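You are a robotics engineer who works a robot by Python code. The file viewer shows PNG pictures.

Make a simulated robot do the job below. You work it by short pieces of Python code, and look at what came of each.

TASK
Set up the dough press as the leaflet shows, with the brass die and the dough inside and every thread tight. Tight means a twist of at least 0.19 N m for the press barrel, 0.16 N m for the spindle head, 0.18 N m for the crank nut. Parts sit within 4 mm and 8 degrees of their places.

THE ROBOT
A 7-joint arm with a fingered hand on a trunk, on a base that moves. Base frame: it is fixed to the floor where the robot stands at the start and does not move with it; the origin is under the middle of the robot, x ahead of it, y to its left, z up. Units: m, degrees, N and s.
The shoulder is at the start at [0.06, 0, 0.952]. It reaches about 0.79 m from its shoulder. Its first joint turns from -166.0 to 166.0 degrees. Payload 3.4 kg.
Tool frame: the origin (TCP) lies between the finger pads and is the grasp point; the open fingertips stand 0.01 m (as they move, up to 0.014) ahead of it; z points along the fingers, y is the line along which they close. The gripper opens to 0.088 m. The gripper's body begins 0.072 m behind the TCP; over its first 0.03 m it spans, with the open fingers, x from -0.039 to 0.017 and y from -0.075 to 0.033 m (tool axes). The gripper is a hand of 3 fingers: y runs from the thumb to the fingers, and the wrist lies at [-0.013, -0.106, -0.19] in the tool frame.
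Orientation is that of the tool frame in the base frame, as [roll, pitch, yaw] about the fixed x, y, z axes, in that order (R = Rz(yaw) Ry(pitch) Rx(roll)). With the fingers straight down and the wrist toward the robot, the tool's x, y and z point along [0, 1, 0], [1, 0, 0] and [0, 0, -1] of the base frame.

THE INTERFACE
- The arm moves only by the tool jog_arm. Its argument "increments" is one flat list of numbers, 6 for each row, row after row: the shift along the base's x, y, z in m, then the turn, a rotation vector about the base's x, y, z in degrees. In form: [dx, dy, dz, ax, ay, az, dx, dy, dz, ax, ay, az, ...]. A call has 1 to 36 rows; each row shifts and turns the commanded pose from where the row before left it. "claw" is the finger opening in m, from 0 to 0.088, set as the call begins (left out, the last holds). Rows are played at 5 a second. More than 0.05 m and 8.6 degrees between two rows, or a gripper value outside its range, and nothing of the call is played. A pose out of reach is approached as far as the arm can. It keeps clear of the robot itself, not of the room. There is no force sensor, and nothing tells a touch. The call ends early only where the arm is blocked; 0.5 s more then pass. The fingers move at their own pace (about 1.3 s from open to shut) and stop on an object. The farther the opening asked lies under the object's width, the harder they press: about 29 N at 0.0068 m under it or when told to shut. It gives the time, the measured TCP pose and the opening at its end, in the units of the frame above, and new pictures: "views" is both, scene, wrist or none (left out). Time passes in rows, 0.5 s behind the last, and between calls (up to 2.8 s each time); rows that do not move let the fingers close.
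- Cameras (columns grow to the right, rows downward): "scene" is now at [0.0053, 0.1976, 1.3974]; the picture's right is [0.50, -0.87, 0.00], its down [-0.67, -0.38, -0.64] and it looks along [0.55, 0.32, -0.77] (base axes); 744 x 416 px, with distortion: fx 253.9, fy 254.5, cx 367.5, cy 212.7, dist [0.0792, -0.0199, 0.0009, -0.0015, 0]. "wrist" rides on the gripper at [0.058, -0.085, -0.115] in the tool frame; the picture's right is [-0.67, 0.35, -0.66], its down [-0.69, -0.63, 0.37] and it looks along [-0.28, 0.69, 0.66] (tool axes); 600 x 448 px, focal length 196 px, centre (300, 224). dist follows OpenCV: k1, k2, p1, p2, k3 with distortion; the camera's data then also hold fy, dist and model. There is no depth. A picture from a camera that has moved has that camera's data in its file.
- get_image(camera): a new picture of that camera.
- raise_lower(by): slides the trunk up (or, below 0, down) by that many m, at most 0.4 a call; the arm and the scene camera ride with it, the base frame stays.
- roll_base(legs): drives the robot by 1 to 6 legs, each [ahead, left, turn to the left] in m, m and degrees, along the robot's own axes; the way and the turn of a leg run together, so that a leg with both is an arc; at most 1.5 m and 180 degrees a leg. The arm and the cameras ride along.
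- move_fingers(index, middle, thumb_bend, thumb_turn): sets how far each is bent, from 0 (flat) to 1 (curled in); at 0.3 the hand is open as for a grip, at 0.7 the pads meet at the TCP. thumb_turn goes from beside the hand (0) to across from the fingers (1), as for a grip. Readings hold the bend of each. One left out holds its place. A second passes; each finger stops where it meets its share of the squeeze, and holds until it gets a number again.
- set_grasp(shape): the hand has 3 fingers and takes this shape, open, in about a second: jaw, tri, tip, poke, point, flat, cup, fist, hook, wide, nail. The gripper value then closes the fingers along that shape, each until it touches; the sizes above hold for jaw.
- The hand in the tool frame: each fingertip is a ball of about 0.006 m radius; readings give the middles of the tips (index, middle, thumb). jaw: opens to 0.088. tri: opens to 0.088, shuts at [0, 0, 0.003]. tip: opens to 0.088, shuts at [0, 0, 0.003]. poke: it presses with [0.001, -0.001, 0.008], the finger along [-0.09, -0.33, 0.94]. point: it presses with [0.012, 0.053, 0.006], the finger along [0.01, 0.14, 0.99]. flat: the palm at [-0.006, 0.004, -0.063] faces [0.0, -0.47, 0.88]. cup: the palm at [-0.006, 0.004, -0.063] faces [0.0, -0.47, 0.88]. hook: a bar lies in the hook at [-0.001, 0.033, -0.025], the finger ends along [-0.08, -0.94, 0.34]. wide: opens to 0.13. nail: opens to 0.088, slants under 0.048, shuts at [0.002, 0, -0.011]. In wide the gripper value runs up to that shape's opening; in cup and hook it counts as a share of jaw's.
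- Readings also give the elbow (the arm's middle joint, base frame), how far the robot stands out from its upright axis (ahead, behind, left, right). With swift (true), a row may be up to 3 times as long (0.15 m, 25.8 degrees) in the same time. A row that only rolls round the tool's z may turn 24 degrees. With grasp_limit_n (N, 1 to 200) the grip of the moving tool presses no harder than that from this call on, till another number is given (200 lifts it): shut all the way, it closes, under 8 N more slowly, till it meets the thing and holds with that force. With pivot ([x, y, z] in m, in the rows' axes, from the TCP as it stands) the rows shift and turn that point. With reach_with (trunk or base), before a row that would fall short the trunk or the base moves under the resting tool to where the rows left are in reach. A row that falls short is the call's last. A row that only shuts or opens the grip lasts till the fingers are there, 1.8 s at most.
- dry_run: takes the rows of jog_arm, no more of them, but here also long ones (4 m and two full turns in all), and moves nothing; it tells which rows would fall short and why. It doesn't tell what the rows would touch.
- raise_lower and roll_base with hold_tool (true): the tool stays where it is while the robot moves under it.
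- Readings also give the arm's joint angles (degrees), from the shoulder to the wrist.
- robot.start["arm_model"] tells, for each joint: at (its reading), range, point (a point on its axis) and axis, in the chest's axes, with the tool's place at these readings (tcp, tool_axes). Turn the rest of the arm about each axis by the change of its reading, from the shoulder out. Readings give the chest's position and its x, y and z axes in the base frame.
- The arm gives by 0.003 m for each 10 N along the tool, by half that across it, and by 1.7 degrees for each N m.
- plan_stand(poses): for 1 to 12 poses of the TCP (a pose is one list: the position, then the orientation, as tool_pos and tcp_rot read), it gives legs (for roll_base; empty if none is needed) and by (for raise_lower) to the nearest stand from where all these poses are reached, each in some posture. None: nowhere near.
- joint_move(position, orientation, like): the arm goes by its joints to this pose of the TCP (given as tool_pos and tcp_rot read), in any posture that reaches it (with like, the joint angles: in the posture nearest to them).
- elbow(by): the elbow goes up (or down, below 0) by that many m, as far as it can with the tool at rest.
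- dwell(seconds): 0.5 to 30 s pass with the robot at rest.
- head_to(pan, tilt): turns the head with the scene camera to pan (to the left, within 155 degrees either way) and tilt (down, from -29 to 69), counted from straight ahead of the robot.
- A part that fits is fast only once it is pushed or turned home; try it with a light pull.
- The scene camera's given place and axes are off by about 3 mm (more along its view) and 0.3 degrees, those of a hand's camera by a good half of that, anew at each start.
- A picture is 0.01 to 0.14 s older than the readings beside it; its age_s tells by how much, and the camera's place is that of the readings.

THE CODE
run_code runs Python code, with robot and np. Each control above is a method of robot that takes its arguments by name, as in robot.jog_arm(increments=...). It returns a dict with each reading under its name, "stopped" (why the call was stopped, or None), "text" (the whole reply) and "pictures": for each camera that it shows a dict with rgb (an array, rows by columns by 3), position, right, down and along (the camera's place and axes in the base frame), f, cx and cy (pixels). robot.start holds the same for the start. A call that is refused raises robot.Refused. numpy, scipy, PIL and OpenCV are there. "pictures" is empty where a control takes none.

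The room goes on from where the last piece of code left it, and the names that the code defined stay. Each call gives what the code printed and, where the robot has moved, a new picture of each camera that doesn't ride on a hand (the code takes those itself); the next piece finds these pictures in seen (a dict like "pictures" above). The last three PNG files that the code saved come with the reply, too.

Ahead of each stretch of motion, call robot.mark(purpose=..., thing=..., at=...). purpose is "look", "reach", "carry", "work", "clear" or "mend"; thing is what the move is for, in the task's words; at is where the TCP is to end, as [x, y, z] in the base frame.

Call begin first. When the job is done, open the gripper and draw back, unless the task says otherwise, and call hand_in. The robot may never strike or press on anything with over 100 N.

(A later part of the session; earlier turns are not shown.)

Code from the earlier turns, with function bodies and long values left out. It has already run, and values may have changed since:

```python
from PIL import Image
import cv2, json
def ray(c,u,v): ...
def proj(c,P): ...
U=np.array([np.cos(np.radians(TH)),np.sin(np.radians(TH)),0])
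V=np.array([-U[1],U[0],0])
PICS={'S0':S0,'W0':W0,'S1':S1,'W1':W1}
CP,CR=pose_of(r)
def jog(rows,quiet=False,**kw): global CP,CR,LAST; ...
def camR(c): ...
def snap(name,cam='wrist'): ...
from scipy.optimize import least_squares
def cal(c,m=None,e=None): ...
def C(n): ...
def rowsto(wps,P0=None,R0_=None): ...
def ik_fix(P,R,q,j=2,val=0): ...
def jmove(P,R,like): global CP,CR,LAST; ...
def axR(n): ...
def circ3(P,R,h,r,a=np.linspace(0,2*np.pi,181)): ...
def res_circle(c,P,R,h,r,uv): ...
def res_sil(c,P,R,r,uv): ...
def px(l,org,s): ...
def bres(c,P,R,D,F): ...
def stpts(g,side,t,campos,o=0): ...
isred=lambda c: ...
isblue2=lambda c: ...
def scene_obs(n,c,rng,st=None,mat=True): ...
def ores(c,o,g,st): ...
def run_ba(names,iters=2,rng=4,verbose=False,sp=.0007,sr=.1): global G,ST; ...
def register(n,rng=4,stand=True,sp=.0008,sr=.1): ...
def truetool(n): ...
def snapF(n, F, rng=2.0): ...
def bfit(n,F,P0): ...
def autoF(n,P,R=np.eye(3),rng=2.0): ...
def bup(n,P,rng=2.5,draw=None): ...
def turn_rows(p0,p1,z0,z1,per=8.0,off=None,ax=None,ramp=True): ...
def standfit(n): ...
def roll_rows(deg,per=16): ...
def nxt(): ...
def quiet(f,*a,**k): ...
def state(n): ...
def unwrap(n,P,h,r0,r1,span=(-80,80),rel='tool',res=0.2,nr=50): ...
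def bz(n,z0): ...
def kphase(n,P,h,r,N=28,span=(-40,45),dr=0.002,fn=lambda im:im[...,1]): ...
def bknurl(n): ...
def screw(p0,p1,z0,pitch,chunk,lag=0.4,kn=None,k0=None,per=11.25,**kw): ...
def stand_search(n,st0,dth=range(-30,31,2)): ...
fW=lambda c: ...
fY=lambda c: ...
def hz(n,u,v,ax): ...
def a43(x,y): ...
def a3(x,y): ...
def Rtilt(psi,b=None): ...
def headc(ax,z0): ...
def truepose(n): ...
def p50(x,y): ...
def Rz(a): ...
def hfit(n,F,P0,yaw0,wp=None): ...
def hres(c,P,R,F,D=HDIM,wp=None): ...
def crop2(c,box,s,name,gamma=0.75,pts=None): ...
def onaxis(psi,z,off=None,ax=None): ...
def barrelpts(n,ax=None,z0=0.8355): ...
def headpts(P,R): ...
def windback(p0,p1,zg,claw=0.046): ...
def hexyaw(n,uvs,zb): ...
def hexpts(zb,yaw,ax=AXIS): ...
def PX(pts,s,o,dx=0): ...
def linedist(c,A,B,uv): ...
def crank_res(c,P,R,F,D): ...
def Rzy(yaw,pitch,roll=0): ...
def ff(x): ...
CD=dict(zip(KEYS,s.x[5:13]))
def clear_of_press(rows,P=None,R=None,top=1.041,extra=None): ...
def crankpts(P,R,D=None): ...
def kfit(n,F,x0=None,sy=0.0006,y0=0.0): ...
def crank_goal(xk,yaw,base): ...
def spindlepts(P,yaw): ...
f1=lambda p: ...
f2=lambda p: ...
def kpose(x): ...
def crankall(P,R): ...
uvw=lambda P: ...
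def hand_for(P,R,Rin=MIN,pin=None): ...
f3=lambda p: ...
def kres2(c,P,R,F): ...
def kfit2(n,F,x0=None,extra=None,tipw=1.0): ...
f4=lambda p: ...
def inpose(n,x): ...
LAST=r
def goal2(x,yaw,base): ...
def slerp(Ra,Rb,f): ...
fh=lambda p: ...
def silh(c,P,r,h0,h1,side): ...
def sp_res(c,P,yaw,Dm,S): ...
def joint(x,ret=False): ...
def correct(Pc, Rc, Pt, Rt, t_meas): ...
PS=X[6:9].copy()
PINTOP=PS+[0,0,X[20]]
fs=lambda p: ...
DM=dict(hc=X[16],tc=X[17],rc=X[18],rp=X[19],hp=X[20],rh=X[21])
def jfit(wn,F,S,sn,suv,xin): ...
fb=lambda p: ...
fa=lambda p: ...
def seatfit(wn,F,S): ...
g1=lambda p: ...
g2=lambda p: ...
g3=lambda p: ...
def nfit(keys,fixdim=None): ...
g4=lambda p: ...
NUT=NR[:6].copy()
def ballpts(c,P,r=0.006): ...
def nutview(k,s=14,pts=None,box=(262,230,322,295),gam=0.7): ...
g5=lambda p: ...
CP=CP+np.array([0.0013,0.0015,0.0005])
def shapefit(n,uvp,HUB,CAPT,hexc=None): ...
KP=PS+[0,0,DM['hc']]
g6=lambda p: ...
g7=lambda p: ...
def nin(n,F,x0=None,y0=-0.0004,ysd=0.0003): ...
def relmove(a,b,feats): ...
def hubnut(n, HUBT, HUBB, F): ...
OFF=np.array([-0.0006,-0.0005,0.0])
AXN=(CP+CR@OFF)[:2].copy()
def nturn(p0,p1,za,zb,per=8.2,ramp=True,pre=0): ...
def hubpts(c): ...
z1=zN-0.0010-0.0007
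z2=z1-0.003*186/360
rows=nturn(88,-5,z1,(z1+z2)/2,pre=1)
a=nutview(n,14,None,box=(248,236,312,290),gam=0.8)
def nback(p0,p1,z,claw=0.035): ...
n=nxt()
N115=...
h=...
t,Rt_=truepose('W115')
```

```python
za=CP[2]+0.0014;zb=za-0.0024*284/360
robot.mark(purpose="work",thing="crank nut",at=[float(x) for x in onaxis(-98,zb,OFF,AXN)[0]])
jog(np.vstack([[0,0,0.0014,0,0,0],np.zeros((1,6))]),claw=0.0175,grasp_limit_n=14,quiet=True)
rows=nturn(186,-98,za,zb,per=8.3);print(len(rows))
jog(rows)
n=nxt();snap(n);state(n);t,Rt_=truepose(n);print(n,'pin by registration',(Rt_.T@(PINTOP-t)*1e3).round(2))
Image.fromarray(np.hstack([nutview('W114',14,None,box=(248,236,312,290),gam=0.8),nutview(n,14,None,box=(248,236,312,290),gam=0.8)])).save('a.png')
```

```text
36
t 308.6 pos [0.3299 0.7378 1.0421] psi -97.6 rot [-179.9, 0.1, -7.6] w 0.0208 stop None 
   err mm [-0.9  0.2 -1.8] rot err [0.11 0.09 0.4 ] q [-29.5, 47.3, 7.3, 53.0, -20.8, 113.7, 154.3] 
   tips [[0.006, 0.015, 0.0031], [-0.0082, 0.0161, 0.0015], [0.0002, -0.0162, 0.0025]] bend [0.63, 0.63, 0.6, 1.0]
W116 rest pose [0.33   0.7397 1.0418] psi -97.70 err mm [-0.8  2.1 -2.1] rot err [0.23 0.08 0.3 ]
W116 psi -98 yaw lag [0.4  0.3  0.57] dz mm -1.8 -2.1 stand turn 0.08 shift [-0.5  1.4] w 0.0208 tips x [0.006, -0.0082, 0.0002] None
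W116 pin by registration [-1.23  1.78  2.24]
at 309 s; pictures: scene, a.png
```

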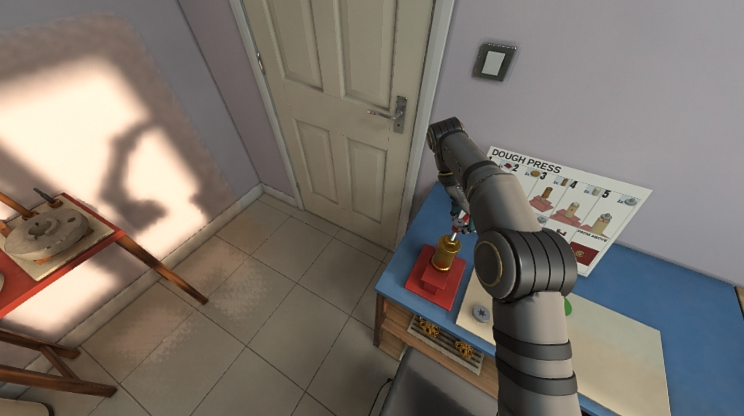

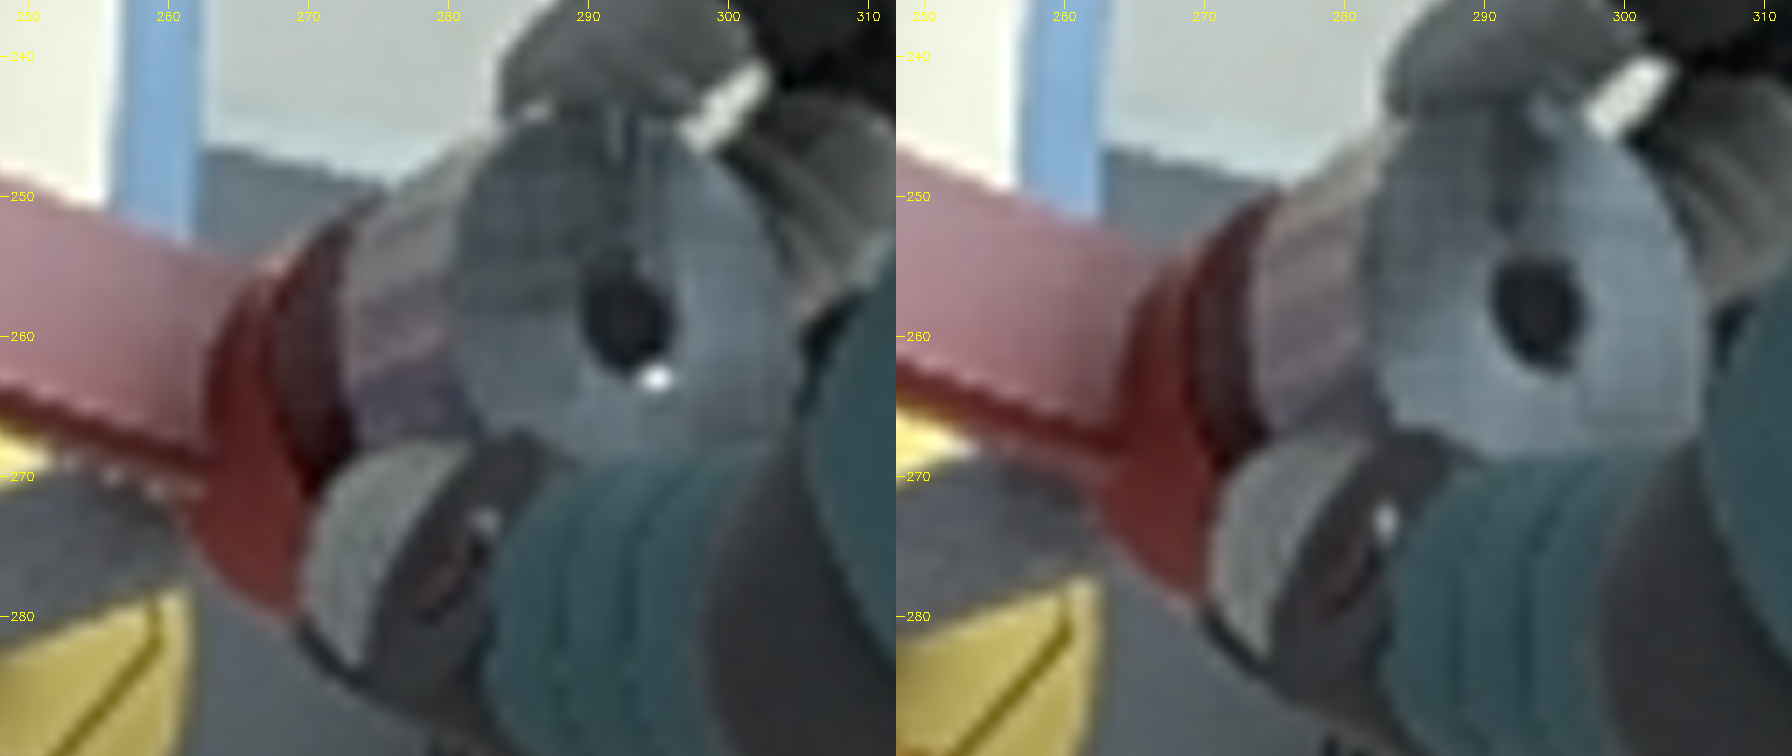

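```python
ok=nback(-98,186,zb+0.0008)
n=nxt();snap(n);register(n);t,Rt_=truepose(n);print(n,'pin by registration',(Rt_.T@(PINTOP-t)*1e3).round(2))
Image.fromarray(nutview(n,20,None,box=(248,236,312,290),gam=0.8)).save('b.png')
```

```text
t 314.4 pos [0.3291 0.738  1.041 ] psi -173.7 rot [180.0, 0.2, -83.7] w 0.0361 stop None 
   err mm [-0.8  0.5 -3.7] rot err [0.2  0.02 0.3 ] q [-2.9, 52.1, 34.9, 51.3, 0.4, 108.2, -130.8] 
   tips [[0.0053, 0.023, 0.0029], [-0.009, 0.0234, 0.003], [-0.0003, -0.0239, 0.0017]] bend [0.55, 0.54, 0.53, 1.0]
W117 rest pose [0.3293 0.7376 1.042 ] psi -173.73 err mm [-0.5  0.  -2.7] rot err [ 0.39 -0.17  0.27]
reg W117 [-0.2   0.22  0.05] [-0.08 -0.01  0.08] [(5, 35, -0.0, 0.32), (1, 30, 0.09, 0.11), (6, 11, -0.34, 0.18), (2, 4, 0.47, 0.15), (7, 11, -0.02, 0.29), (8, 35, 0.03, 0.15)]
W117 pin by registration [-0.57 -0.1   1.22]
at 314 s; pictures: scene, b.png
```

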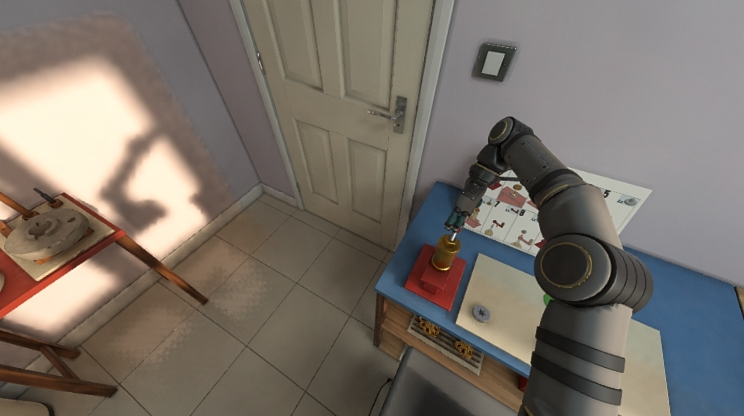

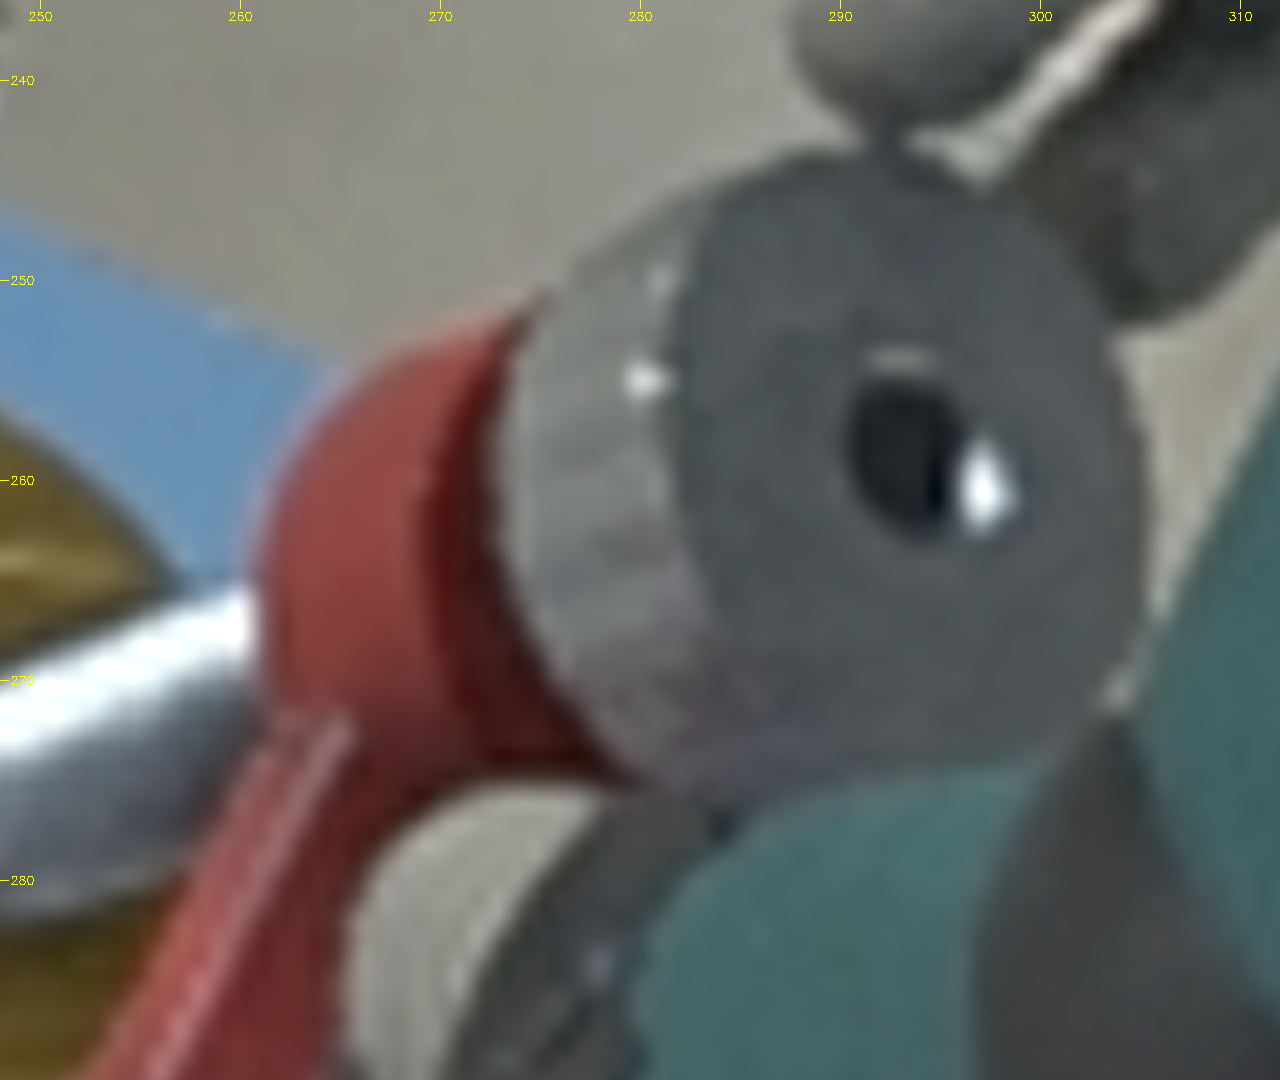

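```python
def pshift(a,b,box,mask=None,rng=3):
    A=PICS[a]['rgb'].astype(np.float32);B=PICS[b]['rgb'].astype(np.float32)
    gu,gv=np.meshgrid(np.arange(box[0],box[2]+.01,.5,dtype=np.float32),np.arange(box[1],box[3]+.01,.5,dtype=np.float32))
    T_=cv2.remap(A,gu,gv,cv2.INTER_CUBIC).reshape(-1,3);T_=T_-T_.mean(0);T_/=T_.std()
    def r(d):
        S=cv2.remap(B,gu+np.float32(d[0]),gv+np.float32(d[1]),cv2.INTER_CUBIC).reshape(-1,3);S=S-S.mean(0);S/=S.std();return ((S-T_)**2).mean()
    gs=np.arange(-rng,rng+.01,0.25);E=np.array([[r((dx,dy)) for dx in gs] for dy in gs]);iy,ix=np.unravel_index(E.argmin(),E.shape)
    g2=np.arange(-.25,.26,0.03125);E2=np.array([[r((gs[ix]+dx,gs[iy]+dy)) for dx in g2] for dy in g2]);jy,jx=np.unravel_index(E2.argmin(),E2.shape)
    return np.array([gs[ix]+g2[jx],gs[iy]+g2[jy]]),round(float(E2.min()),3)
def pxpermm(n,P):
    c=C(n);return (proj(c,(P+[0,0,0.001])[None])-proj(c,P[None]))[0]
for a,b,hb in (('W115','W117',(257,253,269.5,277)),('W114','W116',(257,250,269.5,277))):
    nut,e1=pshift(a,b,(287,251,300,266));hub,e2=pshift(a,b,hb)
    v=pxpermm(a,KP+[0,0,0.03]);print(a,b,'nut',nut,e1,'hub',hub,e2,'px/mm',v,'travel mm',((nut-hub*1.1)@v/(v@v)).round(2))
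nut,e1=pshift('W111','W115',(286,252,299,266));hub,e2=pshift('W111','W115',(255,254,267.5,277));print(nut,e1,hub,e2,((nut-hub*1.1)@v/(v@v)).round(2))
```

```text
W115 W117 nut [0.25 0.  ] 0.046 hub [ 1.     -0.5938] 0.017 px/mm [ 0.8216 -0.3304] travel mm -1.17
W114 W116 nut [ 1.4688 -0.1562] 0.379 hub [ 1.0938 -1.2188] 0.028 px/mm [ 0.8021 -0.3218] travel mm -0.23
[ 1.3125 -0.875 ] 0.129 [ 2.0312 -1.375 ] 0.04 -1.26
at 314 s; pictures: none, as the robot has not moved
```

```python
def stroke(p0,p1,dz0,pitch=0.0015,claw=0.0175,lim=14):
    za=CP[2]+dz0;zb=za-pitch*(p0-p1)/360
    robot.mark(purpose="work",thing="crank nut",at=[float(x) for x in onaxis(p1,zb,OFF,AXN)[0]])
    jog(np.vstack([[0,0,dz0,0,0,0],np.zeros((1,6))]),claw=claw,grasp_limit_n=lim,quiet=True)
    jog(nturn(p0,p1,za,zb,per=8.3),quiet=True)
    n=nxt();quiet(snap,n);e,t=state(n);return n,zb,e
CR=Rz(0.25)@CR;CP[2]-=0.003
n,zb,e=stroke(186,-98,0.0008)
a=nutview(n,14,None,box=(248,236,312,290),gam=0.8)
if e<0.3:
    nback(-98,186,zb+0.0008)
    n2=nxt();snap(n2);register(n2);t,Rt_=truepose(n2);print(n2,'pin by registration',(Rt_.T@(PINTOP-t)*1e3).round(2))
    nut,e1=pshift('W117',n2,(287,251,300,266));hub,e2=pshift('W117',n2,(258,253,270.5,277));print(nut,e1,hub,e2,((nut-hub*1.1)@v/(v@v)).round(2))
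    Image.fromarray(nutview(n2,20,None,box=(248,236,312,290),gam=0.8)).save('b.png')
Image.fromarray(a).save('a.png')
```

```text
W118 psi -98 yaw lag [0.5  0.3  0.44] dz mm 1.2 1.7 stand turn 0.01 shift [-0.4  1.3] w 0.0192 tips x [0.0049, -0.0095, 0.0002] None
at 324 s; pictures: scene, a.png
```

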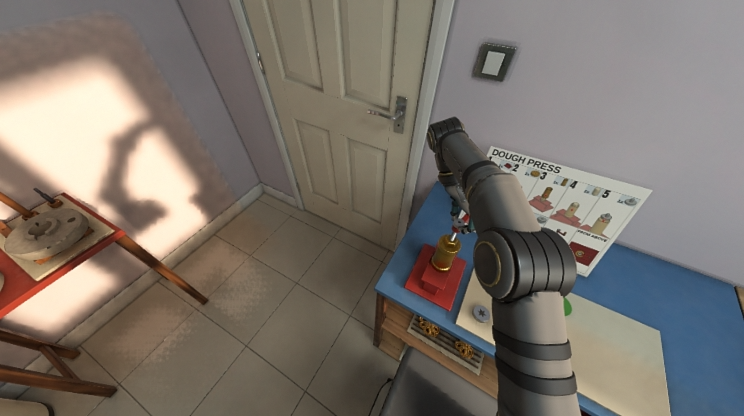

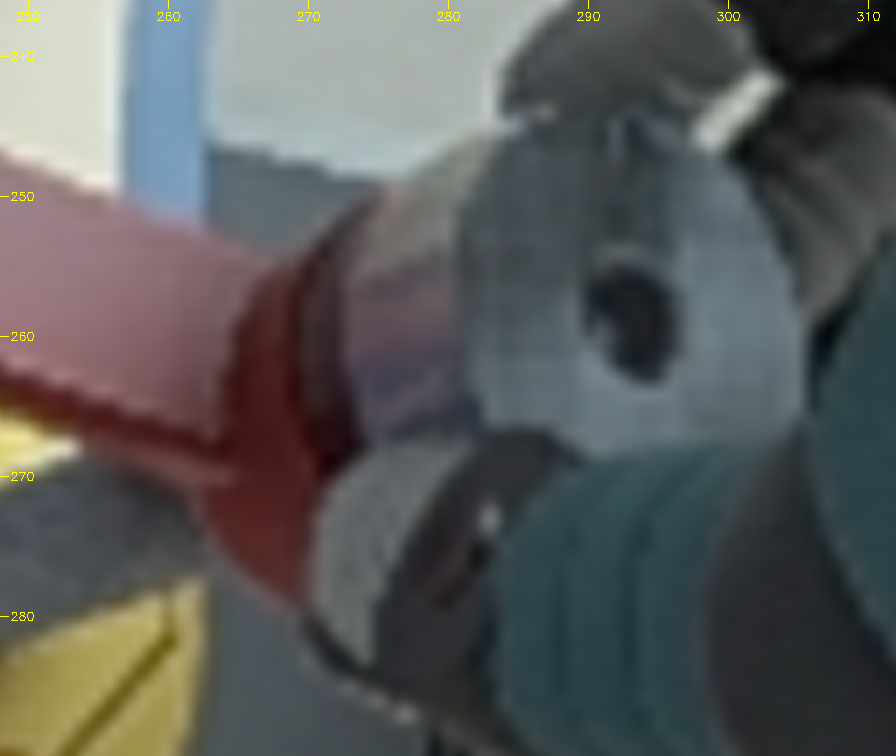

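```python
nback(-98,186,zb+0.0008)
n2=nxt();snap(n2);register(n2);t,Rt_=truepose(n2);print(n2,'pin by registration',(Rt_.T@(PINTOP-t)*1e3).round(2))
nut,e1=pshift('W117',n2,(287,251,300,266));hub,e2=pshift('W117',n2,(258,253,270.5,277));print(nut,e1,hub,e2,((nut-hub*1.1)@v/(v@v)).round(2))
Image.fromarray(nutview(n2,20,None,box=(248,236,312,290),gam=0.8)).save('b.png')
```

```text
t 329.8 pos [0.3284 0.7368 1.0439] psi -173.6 rot [-179.9, -0.1, -83.6] w 0.0331 stop None 
   err mm [-1.5 -0.7  1.8] rot err [-0.09 -0.11  0.4 ] q [-3.6, 52.2, 34.0, 50.5, 0.7, 108.8, -130.8] 
   tips [[0.0041, 0.0229, 0.003], [-0.009, 0.0227, 0.0031], [-0.0001, -0.0236, 0.0029]] bend [0.54, 0.55, 0.55, 1.0]
W119 rest pose [0.3303 0.7392 1.0416] psi -173.75 err mm [ 0.5  1.7 -0.5] rot err [-0.02 -0.35  0.25]
reg W119 [ 0.27 -0.91 -0.19] [0.03 0.02 0.06] [(5, 35, -0.03, 0.32), (1, 30, 0.05, 0.14), (6, 11, -0.22, 0.17), (2, 5, 0.36, 0.07), (7, 9, 0.45, 0.45), (8, 35, 0.11, 0.14)]
W119 pin by registration [0.28 0.09 1.9 ]
[-1.875   0.4062] 0.045 [-1.      0.3438] 0.024 -0.84
at 330 s; pictures: scene, b.png
```

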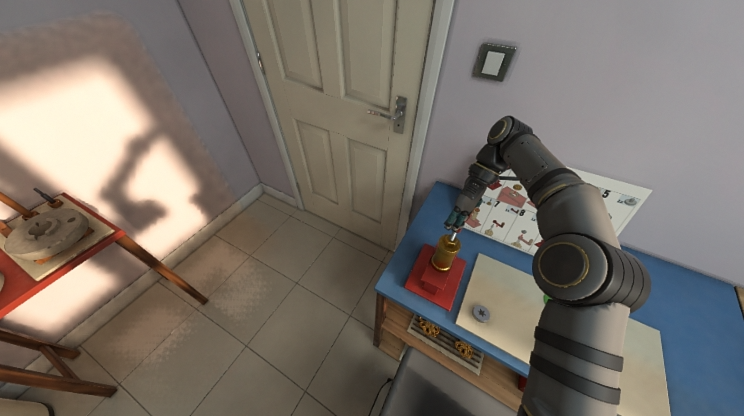

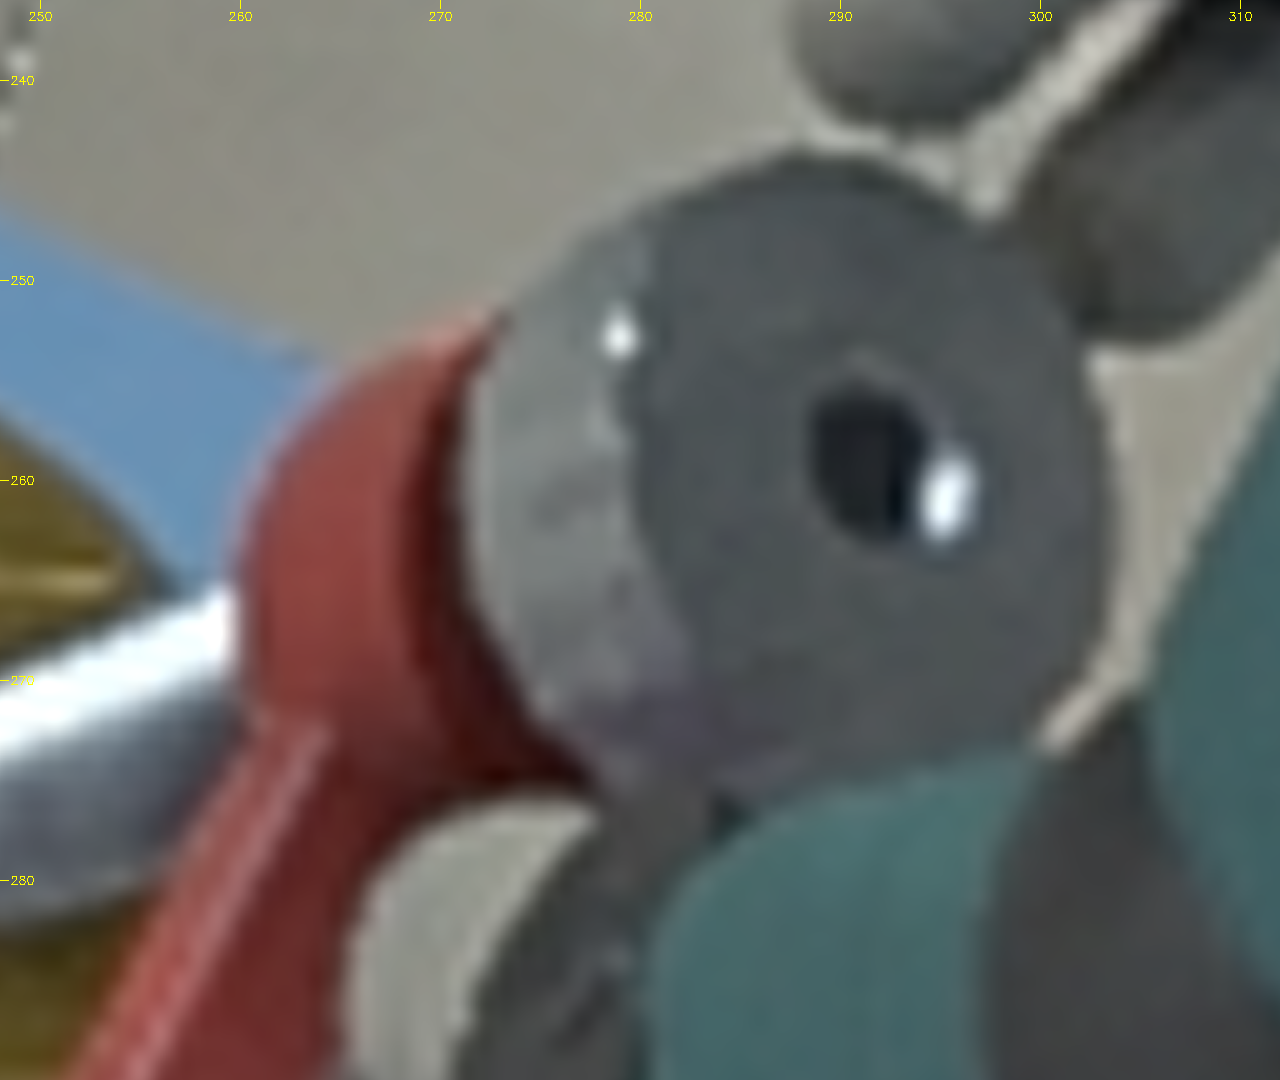

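```python
CR=Rz(0.33)@CR
n,zb,e=stroke(186,-98,-0.0007,pitch=0.00125,lim=18)
Image.fromarray(np.hstack([nutview('W118',14,None,box=(248,236,312,290),gam=0.8),nutview(n,14,None,box=(248,236,312,290),gam=0.8)])).save('a.png')
print(LAST['fingertips'])
```

```text
W120 psi -98 yaw lag [0.1  0.1  0.26] dz mm 2.7 2.3 stand turn 0.06 shift [-0.6  1.5] w 0.0198 tips x [0.0043, -0.0091, -0.0011] None
[[0.0043, 0.0155, 0.0032], [-0.0091, 0.0144, 0.0036], [-0.0011, -0.0154, 0.0027]]
at 339 s; pictures: scene, a.png
```

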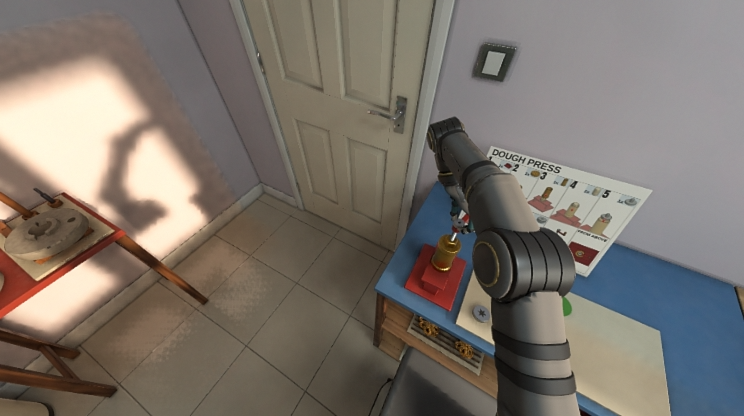

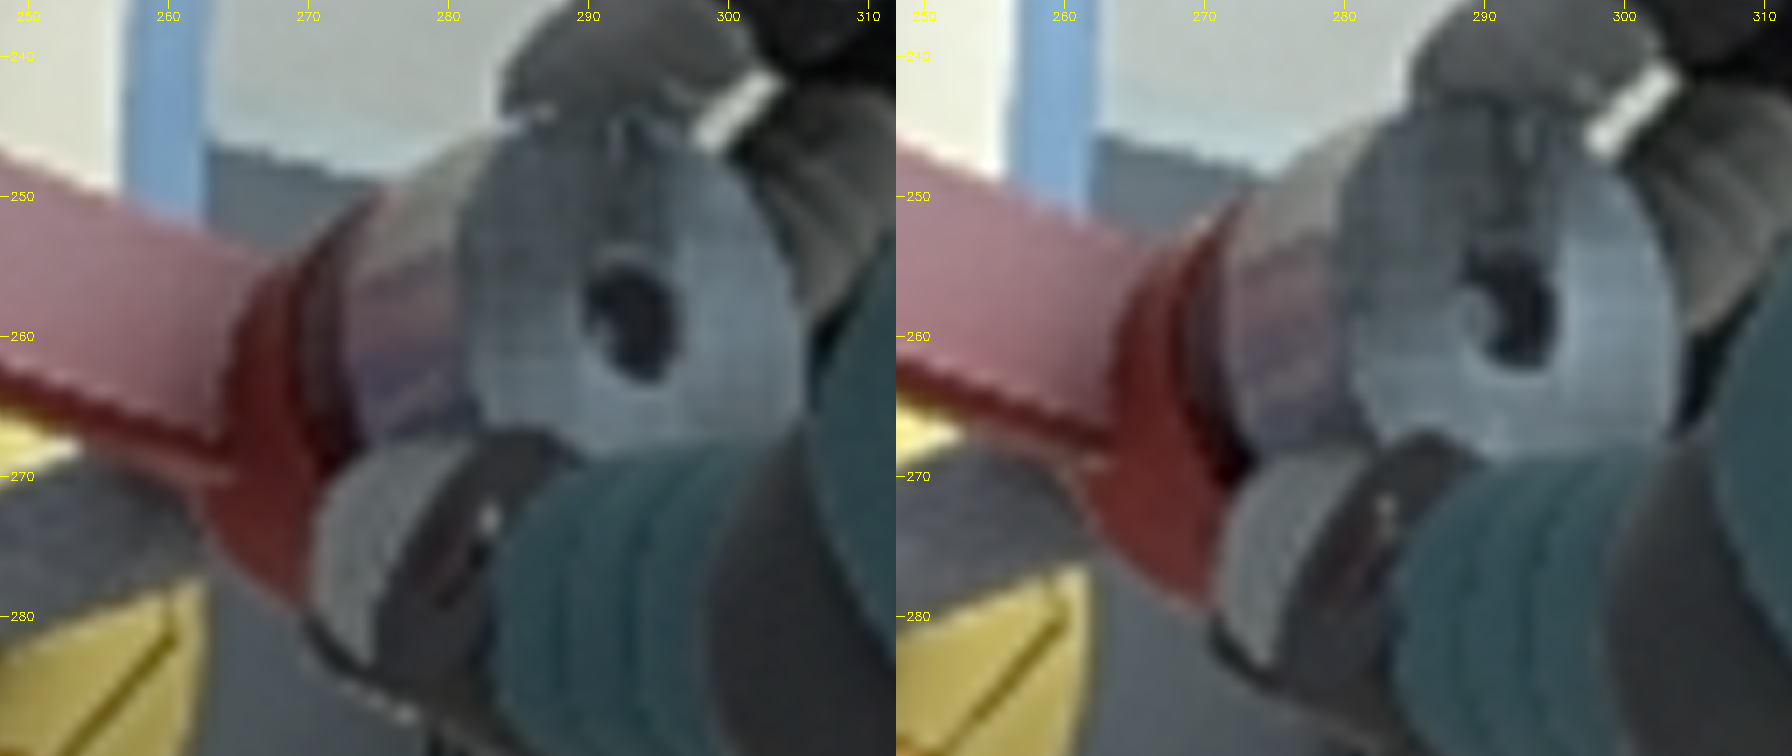

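```python
nback(-98,186,zb+0.0)
n2=nxt();snap(n2);register(n2);t,Rt_=truepose(n2);print(n2,'pin by registration',(Rt_.T@(PINTOP-t)*1e3).round(2))
nut,e1=pshift('W119',n2,(285,251,299,266));hub,e2=pshift('W119',n2,(257,253,269,277));print(nut,e1,hub,e2,((nut-hub*1.1)@v/(v@v)).round(2))
Image.fromarray(nutview(n2,20,None,box=(248,236,312,290),gam=0.8)).save('b.png')
```

```text
t 345.1 pos [0.3286 0.738  1.0426] psi -173.7 rot [180.0, 0.2, -83.7] w 0.0329 stop None 
   err mm [-1.3  0.5  2.2] rot err [0.2  0.02 0.3 ] q [-3.1, 52.3, 34.9, 50.7, 0.4, 108.6, -130.7] 
   tips [[0.0058, 0.0227, 0.0033], [-0.009, 0.0226, 0.0031], [-0.0004, -0.0242, 0.003]] bend [0.54, 0.55, 0.55, 1.0]
W121 rest pose [0.3303 0.7376 1.0429] psi -173.73 err mm [0.4 0.1 2.4] rot err [ 0.27 -0.17  0.27]
reg W121 [0.13 0.18 0.95] [-0.06  0.08  0.08] [(5, 35, -0.02, 0.27), (1, 30, 0.08, 0.12), (6, 11, -0.32, 0.19), (2, 8, 0.4, 0.1), (7, 11, -0.04, 0.36), (8, 35, 0.04, 0.15)]
W121 pin by registration [-0.01 -0.08  1.9 ]
[-0.3125 -0.0312] 0.066 [ 0.25   -0.2188] 0.022 -0.72
at 345 s; pictures: scene, b.png
```

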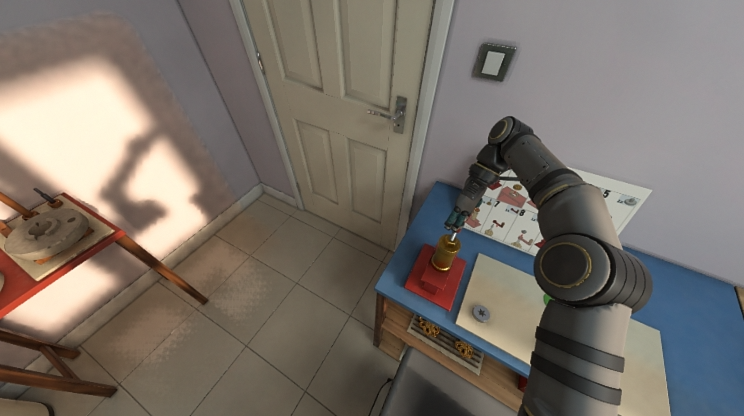

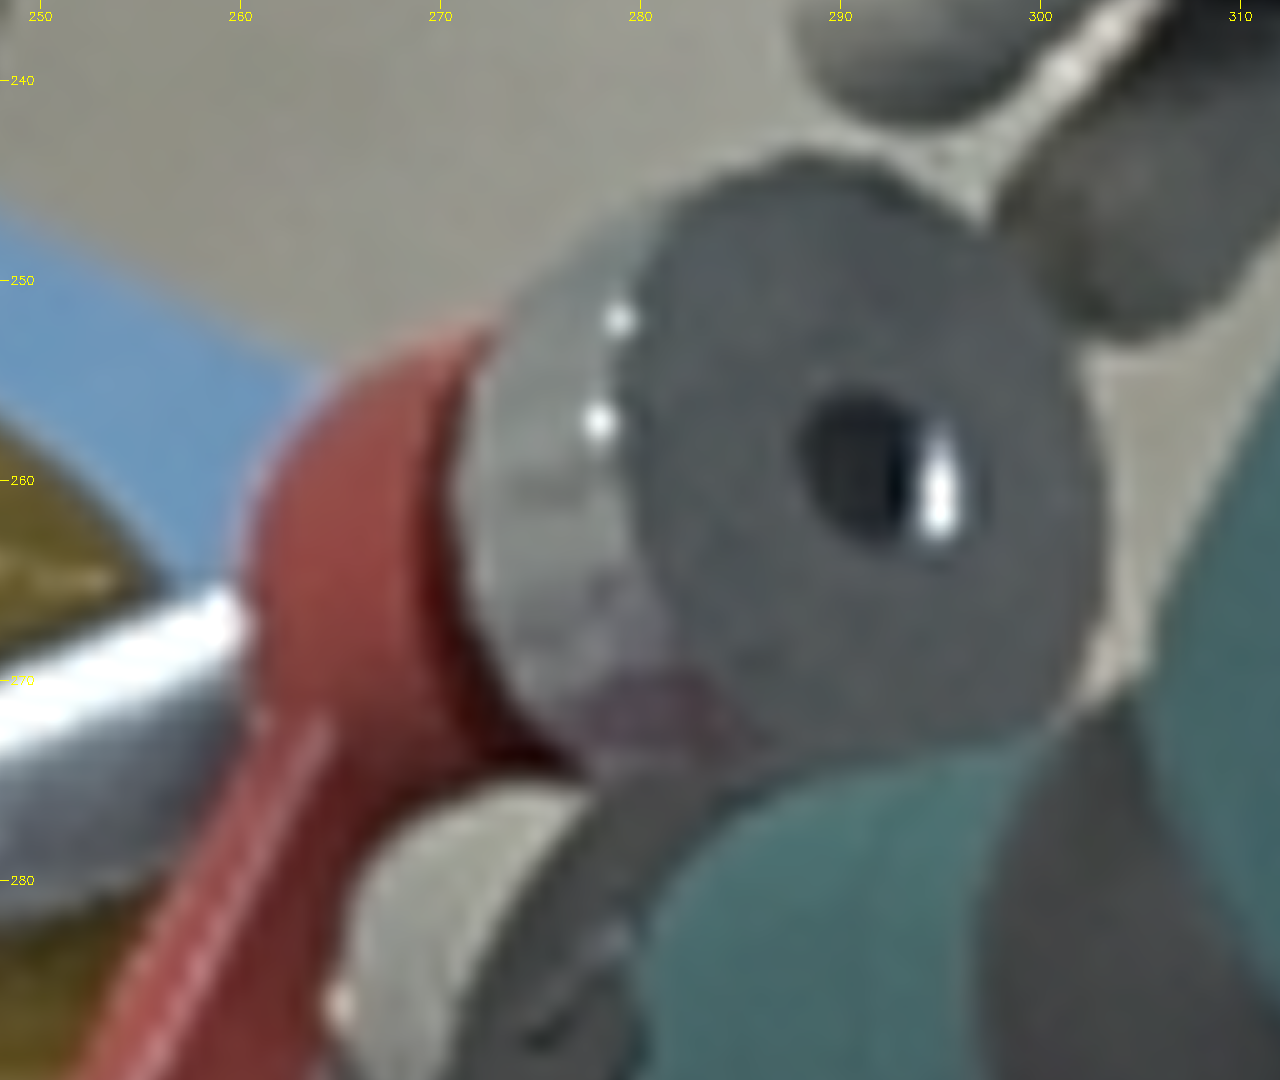

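```python
CP[2]+=0.002
def stroke2(ps,dz0,pitch=0.001,claw=0.0175,lim=14,thr=0.55):
    za=CP[2]+dz0
    robot.mark(purpose="work",thing="crank nut",at=[float(x) for x in onaxis(ps[-1],za,OFF,AXN)[0]])
    jog(np.vstack([[0,0,dz0,0,0,0],np.zeros((1,6))]),claw=claw,grasp_limit_n=lim,quiet=True);ns=[]
    for p0,p1 in zip(ps[:-1],ps[1:]):
        zb=za-pitch*(p0-p1)/360
        jog(nturn(p0,p1,za,zb,per=8.3,ramp=False),quiet=True);za=zb
        n=nxt();quiet(snap,n);e,t=state(n);ns.append(n)
        if e>thr or abs(t)>1.5 or LAST['stopped']: break
    return ns,p1,zb
ns,p,zb=stroke2([186,88,-5,-98],-0.0016)
ims=[nutview(k,9,None,box=(248,236,312,290),gam=0.8) for k in ns]
Image.fromarray(np.hstack(ims)).save('a.png')
```

```text
W122 psi 88 yaw lag [ 0.2  -0.02  0.16] dz mm 0.8 -0.1 stand turn -0.30 shift [0.3 0.6] w 0.021 tips x [0.0054, -0.0091, -0.0001] None
W123 psi -5 yaw lag [0.3  0.31 0.32] dz mm 2.2 2.0 stand turn 0.30 shift [ 0.5 -0.9] w 0.0198 tips x [0.004, -0.0089, 0.0012] None
W124 psi -98 yaw lag [0.4  0.29 0.55] dz mm 0.1 0.9 stand turn 0.12 shift [-0.5  1.5] w 0.0206 tips x [0.0055, -0.0089, 0.0014] None
at 355 s; pictures: scene, a.png
```

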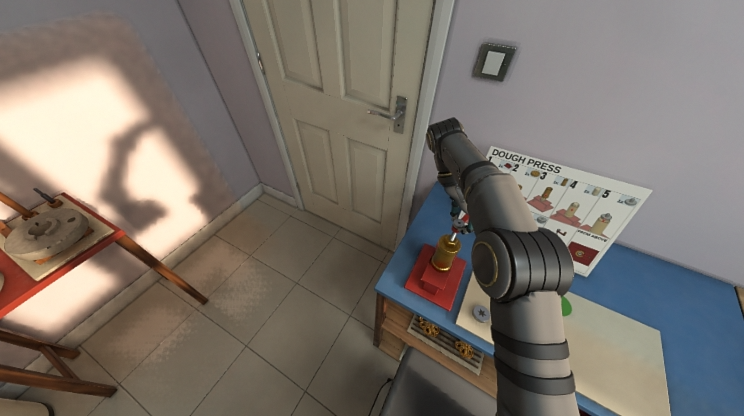

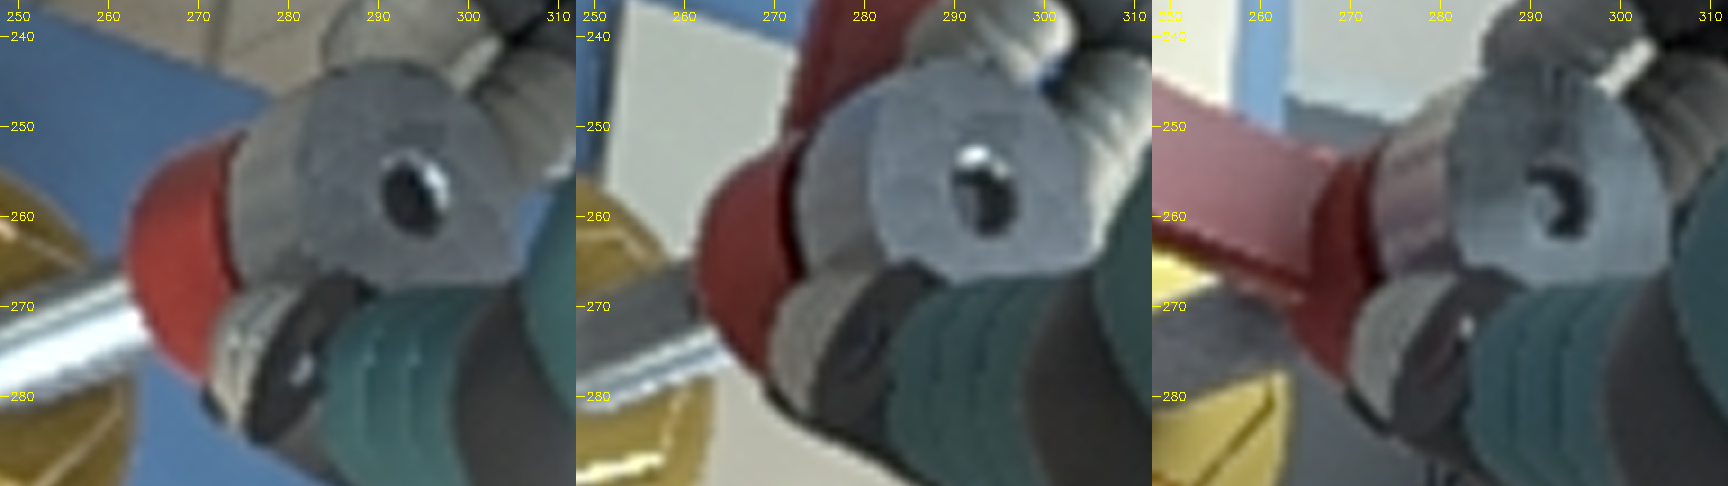

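```python
def spring(a,b):
    # hand rotation/shift between two wrist pictures from background flow
    A=cv2.cvtColor(PICS[a]['rgb'],cv2.COLOR_RGB2GRAY);B=cv2.cvtColor(PICS[b]['rgb'],cv2.COLOR_RGB2GRAY)
    A=cv2.GaussianBlur(A,(0,0),0.8);B=cv2.GaussianBlur(B,(0,0),0.8);B=np.clip(B*(A.mean()/B.mean()),0,255).astype(np.uint8)
    m=np.full(A.shape,255,np.uint8);m[175:,255:]=0
    p0=cv2.goodFeaturesToTrack(A,300,0.02,6,mask=m);p1,st,er=cv2.calcOpticalFlowPyrLK(A,B,p0,None,winSize=(13,13),maxLevel=2)
    ok=(st.ravel()==1)&(er.ravel()<8);p0=p0[ok,0].astype(float);p1=p1[ok,0].astype(float)
    ca=cal(PICS[a]);Xw=[];keep=[]
    for i,(u,vv) in enumerate(p0):
        o,d=ray(ca,u,vv);d=d/np.linalg.norm(d);dist=2.0
        if d[2]<-0.05:
            q=o+d*(0.768-o[2])/d[2];uu,v2=q[:2]@U[:2],q[:2]@V[:2]
            dist=(0.768-o[2])/d[2] if (0.454<uu<1.0 and -0.4<v2<0.67) else min(-o[2]/d[2],2.5)
        Xw.append(o+d*dist)
    Xw=np.array(Xw);f=lambda e:np.r_[((proj(cal(PICS[a],e=e),Xw)-p1)/0.15).ravel(),e[:3]/0.002]
    s=least_squares(f,np.zeros(6),x_scale=1e-3,loss='cauchy');Rc=camR(ca);rv=np.degrees(Rc@s.x[3:]);cov=np.linalg.inv(s.jac.T@s.jac)
    print(a,'->',b,'rotation (base) deg',rv.round(3),'camera shift mm',(Rc@s.x[:3]*1e3).round(2),'n',len(p0),'med res',np.median(np.abs(s.fun)).round(2));return rv
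robot.mark(purpose="work",thing="crank nut",at=[float(x) for x in CP])
jog(np.zeros((1,6)),claw=0.035)
n=nxt();snap(n);spring(ns[-1],n)
def nback2(p0,p1,z):
    P,R=onaxis(p1,z,OFF,AXN);robot.mark(purpose="work",thing="crank nut",at=[float(x) for x in P])
    rows=np.vstack([rowsto([(np.r_[AXN,z],CR)]),roll_rows(p1-p0),np.r_[P-np.r_[AXN,z],0,0,0]]);jog(rows)
nback2(-98,186,zb)
n2=nxt();snap(n2);register(n2);t,Rt_=truepose(n2);print(n2,'pin by registration',(Rt_.T@(PINTOP-t)*1e3).round(2))
nut,e1=pshift('W121',n2,(285,251,299,266));hub,e2=pshift('W121',n2,(257,253,269,277));print(nut,e1,hub,e2,((nut-hub*1.1)@v/(v@v)).round(2))
Image.fromarray(nutview(n2,20,None,box=(248,236,312,290),gam=0.8)).save('b.png')
```

```text
t 357.2 pos [0.3302 0.7367 1.0402] psi -97.6 rot [179.8, -0.1, -7.6] w 0.0345 stop None 
   err mm [-0.6 -0.9  0.2] rot err [-0.21 -0.07  0.4 ] q [-30.6, 47.3, 5.1, 53.3, -19.7, 113.3, 153.7] 
   tips [[0.0052, 0.0236, 0.0034], [-0.0087, 0.0228, 0.0027], [-0.0001, -0.0239, 0.003]] bend [0.55, 0.55, 0.55, 1.0]
W125 rest pose [0.3306 0.7389 1.0399] psi -97.59 err mm [-0.2  1.3 -0.1] rot err [-0.02  0.03  0.41]
W124 -> W125 rotation (base) deg [ 0.002  0.075 -0.196] camera shift mm [-0.   -1.54  0.02] n 164 med res 0.8
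t 362.1 pos [0.3301 0.7362 1.0398] psi -173.7 rot [-179.9, 0.1, -83.7] w 0.0345 stop None 
   err mm [ 0.2 -1.3 -0.2] rot err [ 0.11 -0.09  0.3 ] q [-3.7, 51.9, 32.7, 51.2, 1.6, 108.1, -131.7] 
   tips [[0.0052, 0.0236, 0.0034], [-0.0087, 0.0228, 0.0027], [-0.0001, -0.0239, 0.003]] bend [0.55, 0.55, 0.55, 1.0]
W126 rest pose [0.3317 0.7373 1.0399] psi -173.80 err mm [ 1.8 -0.2 -0.1] rot err [ 0.25 -0.2   0.2 ]
reg W126 [ 0.47 -0.1   0.22] [-0.12  0.12  0.23] [(5, 35, 0.01, 0.31), (1, 30, 0.07, 0.11), (6, 11, -0.2, 0.16), (2, 10, 0.42, 0.08), (7, 17, 0.07, 0.32), (8, 35, 0.1, 0.18)]
W126 pin by registration [-0.58  1.58 -0.27]
[ 2.25  -0.625] 0.09 [ 2.75   -0.9688] 0.028 -1.02
at 362 s; pictures: scene, b.png
```

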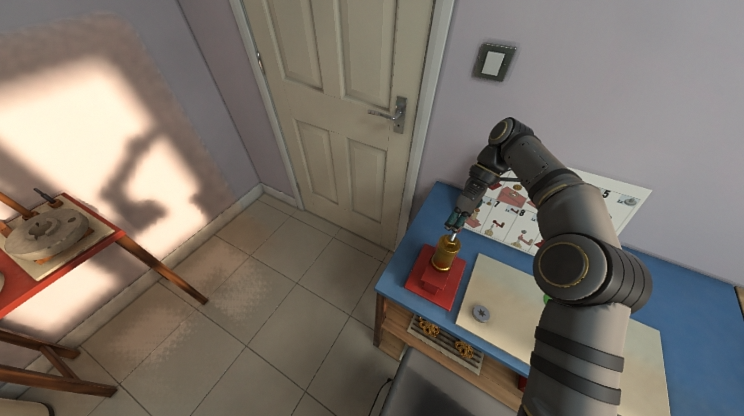

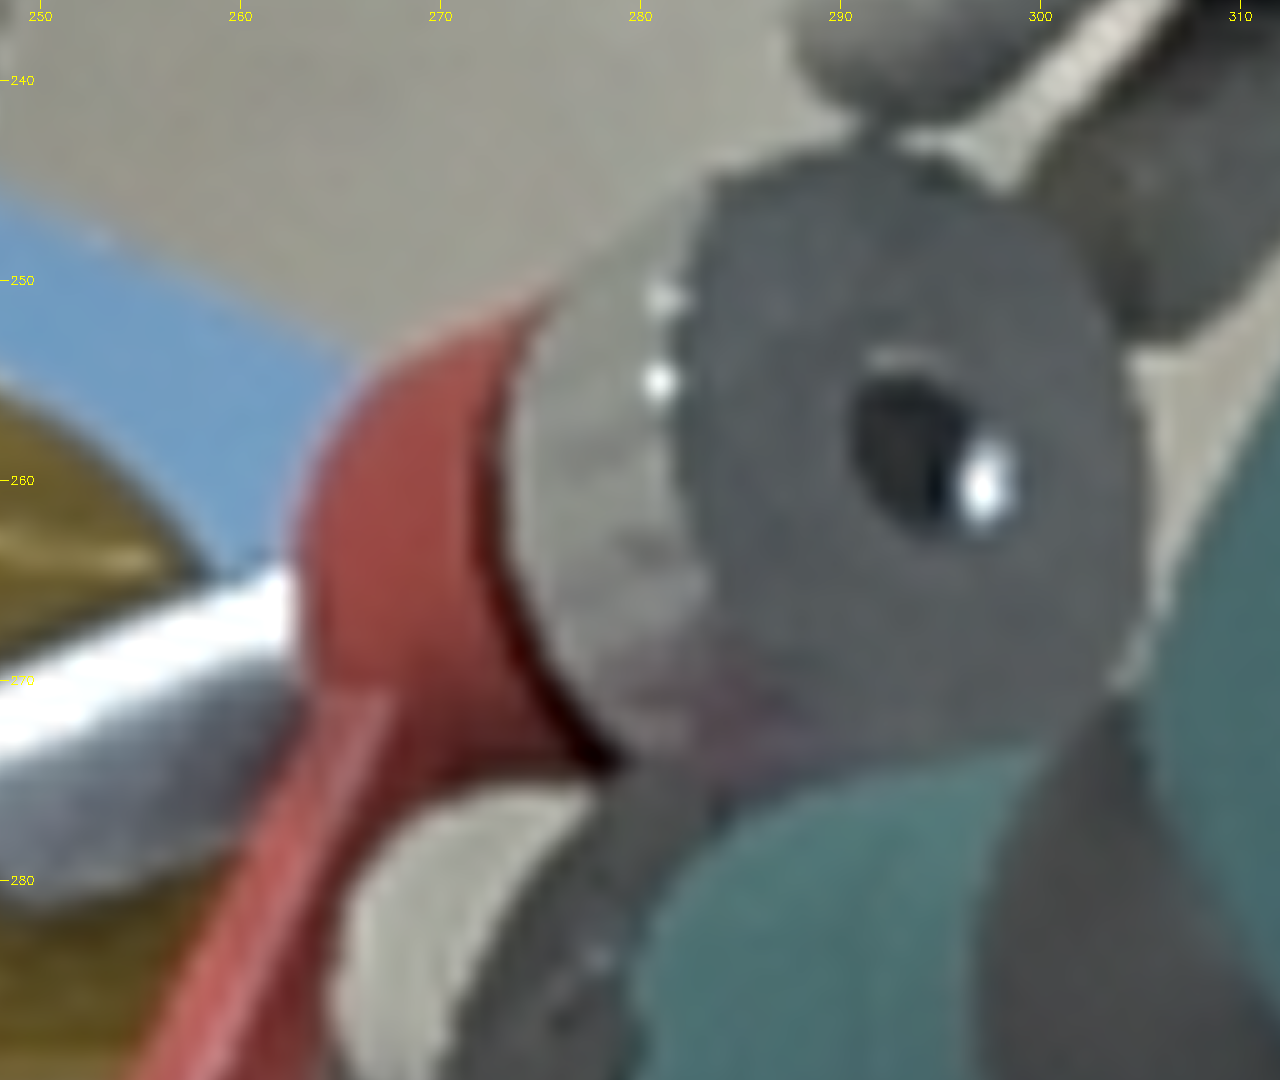

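```python
ns,p,zb=stroke2([186,151,116,81,46,11,-24,-59,-98],0.0002,claw=0.016,lim=20,thr=0.52)
print(p,LAST['fingertips'])
ims=[nutview(k,7,None,box=(248,236,312,290),gam=0.8) for k in ns]
while len(ims)<8: ims.append(np.zeros_like(ims[0]))
Image.fromarray(np.vstack([np.hstack(ims[:4]),np.hstack(ims[4:])])).save('a.png')
```

```text
W127 psi 151 yaw lag [0.   0.07 0.11] dz mm 1.6 0.5 stand turn -0.14 shift [-0.8  1.2] w 0.0195 tips x [0.0055, -0.0104, 0.0] None
W128 psi 116 yaw lag [0.1  0.09 0.18] dz mm 1.0 0.9 stand turn -0.23 shift [ 0.2 -0.6] w 0.0196 tips x [0.0055, -0.0092, 0.0004] None
W129 psi 81 yaw lag [-0.1  -0.09 -0.  ] dz mm 0.8 0.8 stand turn -0.16 shift [-0.   0.6] w 0.0195 tips x [0.0055, -0.0092, 0.0004] None
W130 psi 46 yaw lag [-0.1  -0.01  0.19] dz mm 1.8 0.9 stand turn 0.06 shift [0.4 0.3] w 0.0195 tips x [0.0055, -0.0092, 0.0016] None
W131 psi 11 yaw lag [0.2  0.07 0.26] dz mm 0.6 1.9 stand turn 0.09 shift [-0.1  0.4] w 0.0195 tips x [0.0055, -0.008, 0.0009] None
W132 psi -24 yaw lag [0.3  0.12 0.15] dz mm 1.5 2.9 stand turn 0.02 shift [ 0.2 -0.8] w 0.0194 tips x [0.0075, -0.0092, -0.0016] None
W133 psi -59 yaw lag [ 0.1  -0.02  0.03] dz mm 1.8 1.6 stand turn -0.26 shift [-0.4 -1.1] w 0.0164 tips x [0.0049, -0.0088, 0.009] None
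W134 psi -98 yaw lag [0.2  0.06 0.24] dz mm 3.0 2.4 stand turn 0.11 shift [-0.6  1.7] w 0.0162 tips x [0.0046, -0.0103, 0.0015] None
-98 [[0.0046, 0.0143, 0.0025], [-0.0103, 0.0151, 0.0037], [0.0015, -0.0175, 0.0028]]
at 377 s; pictures: scene, a.png
```

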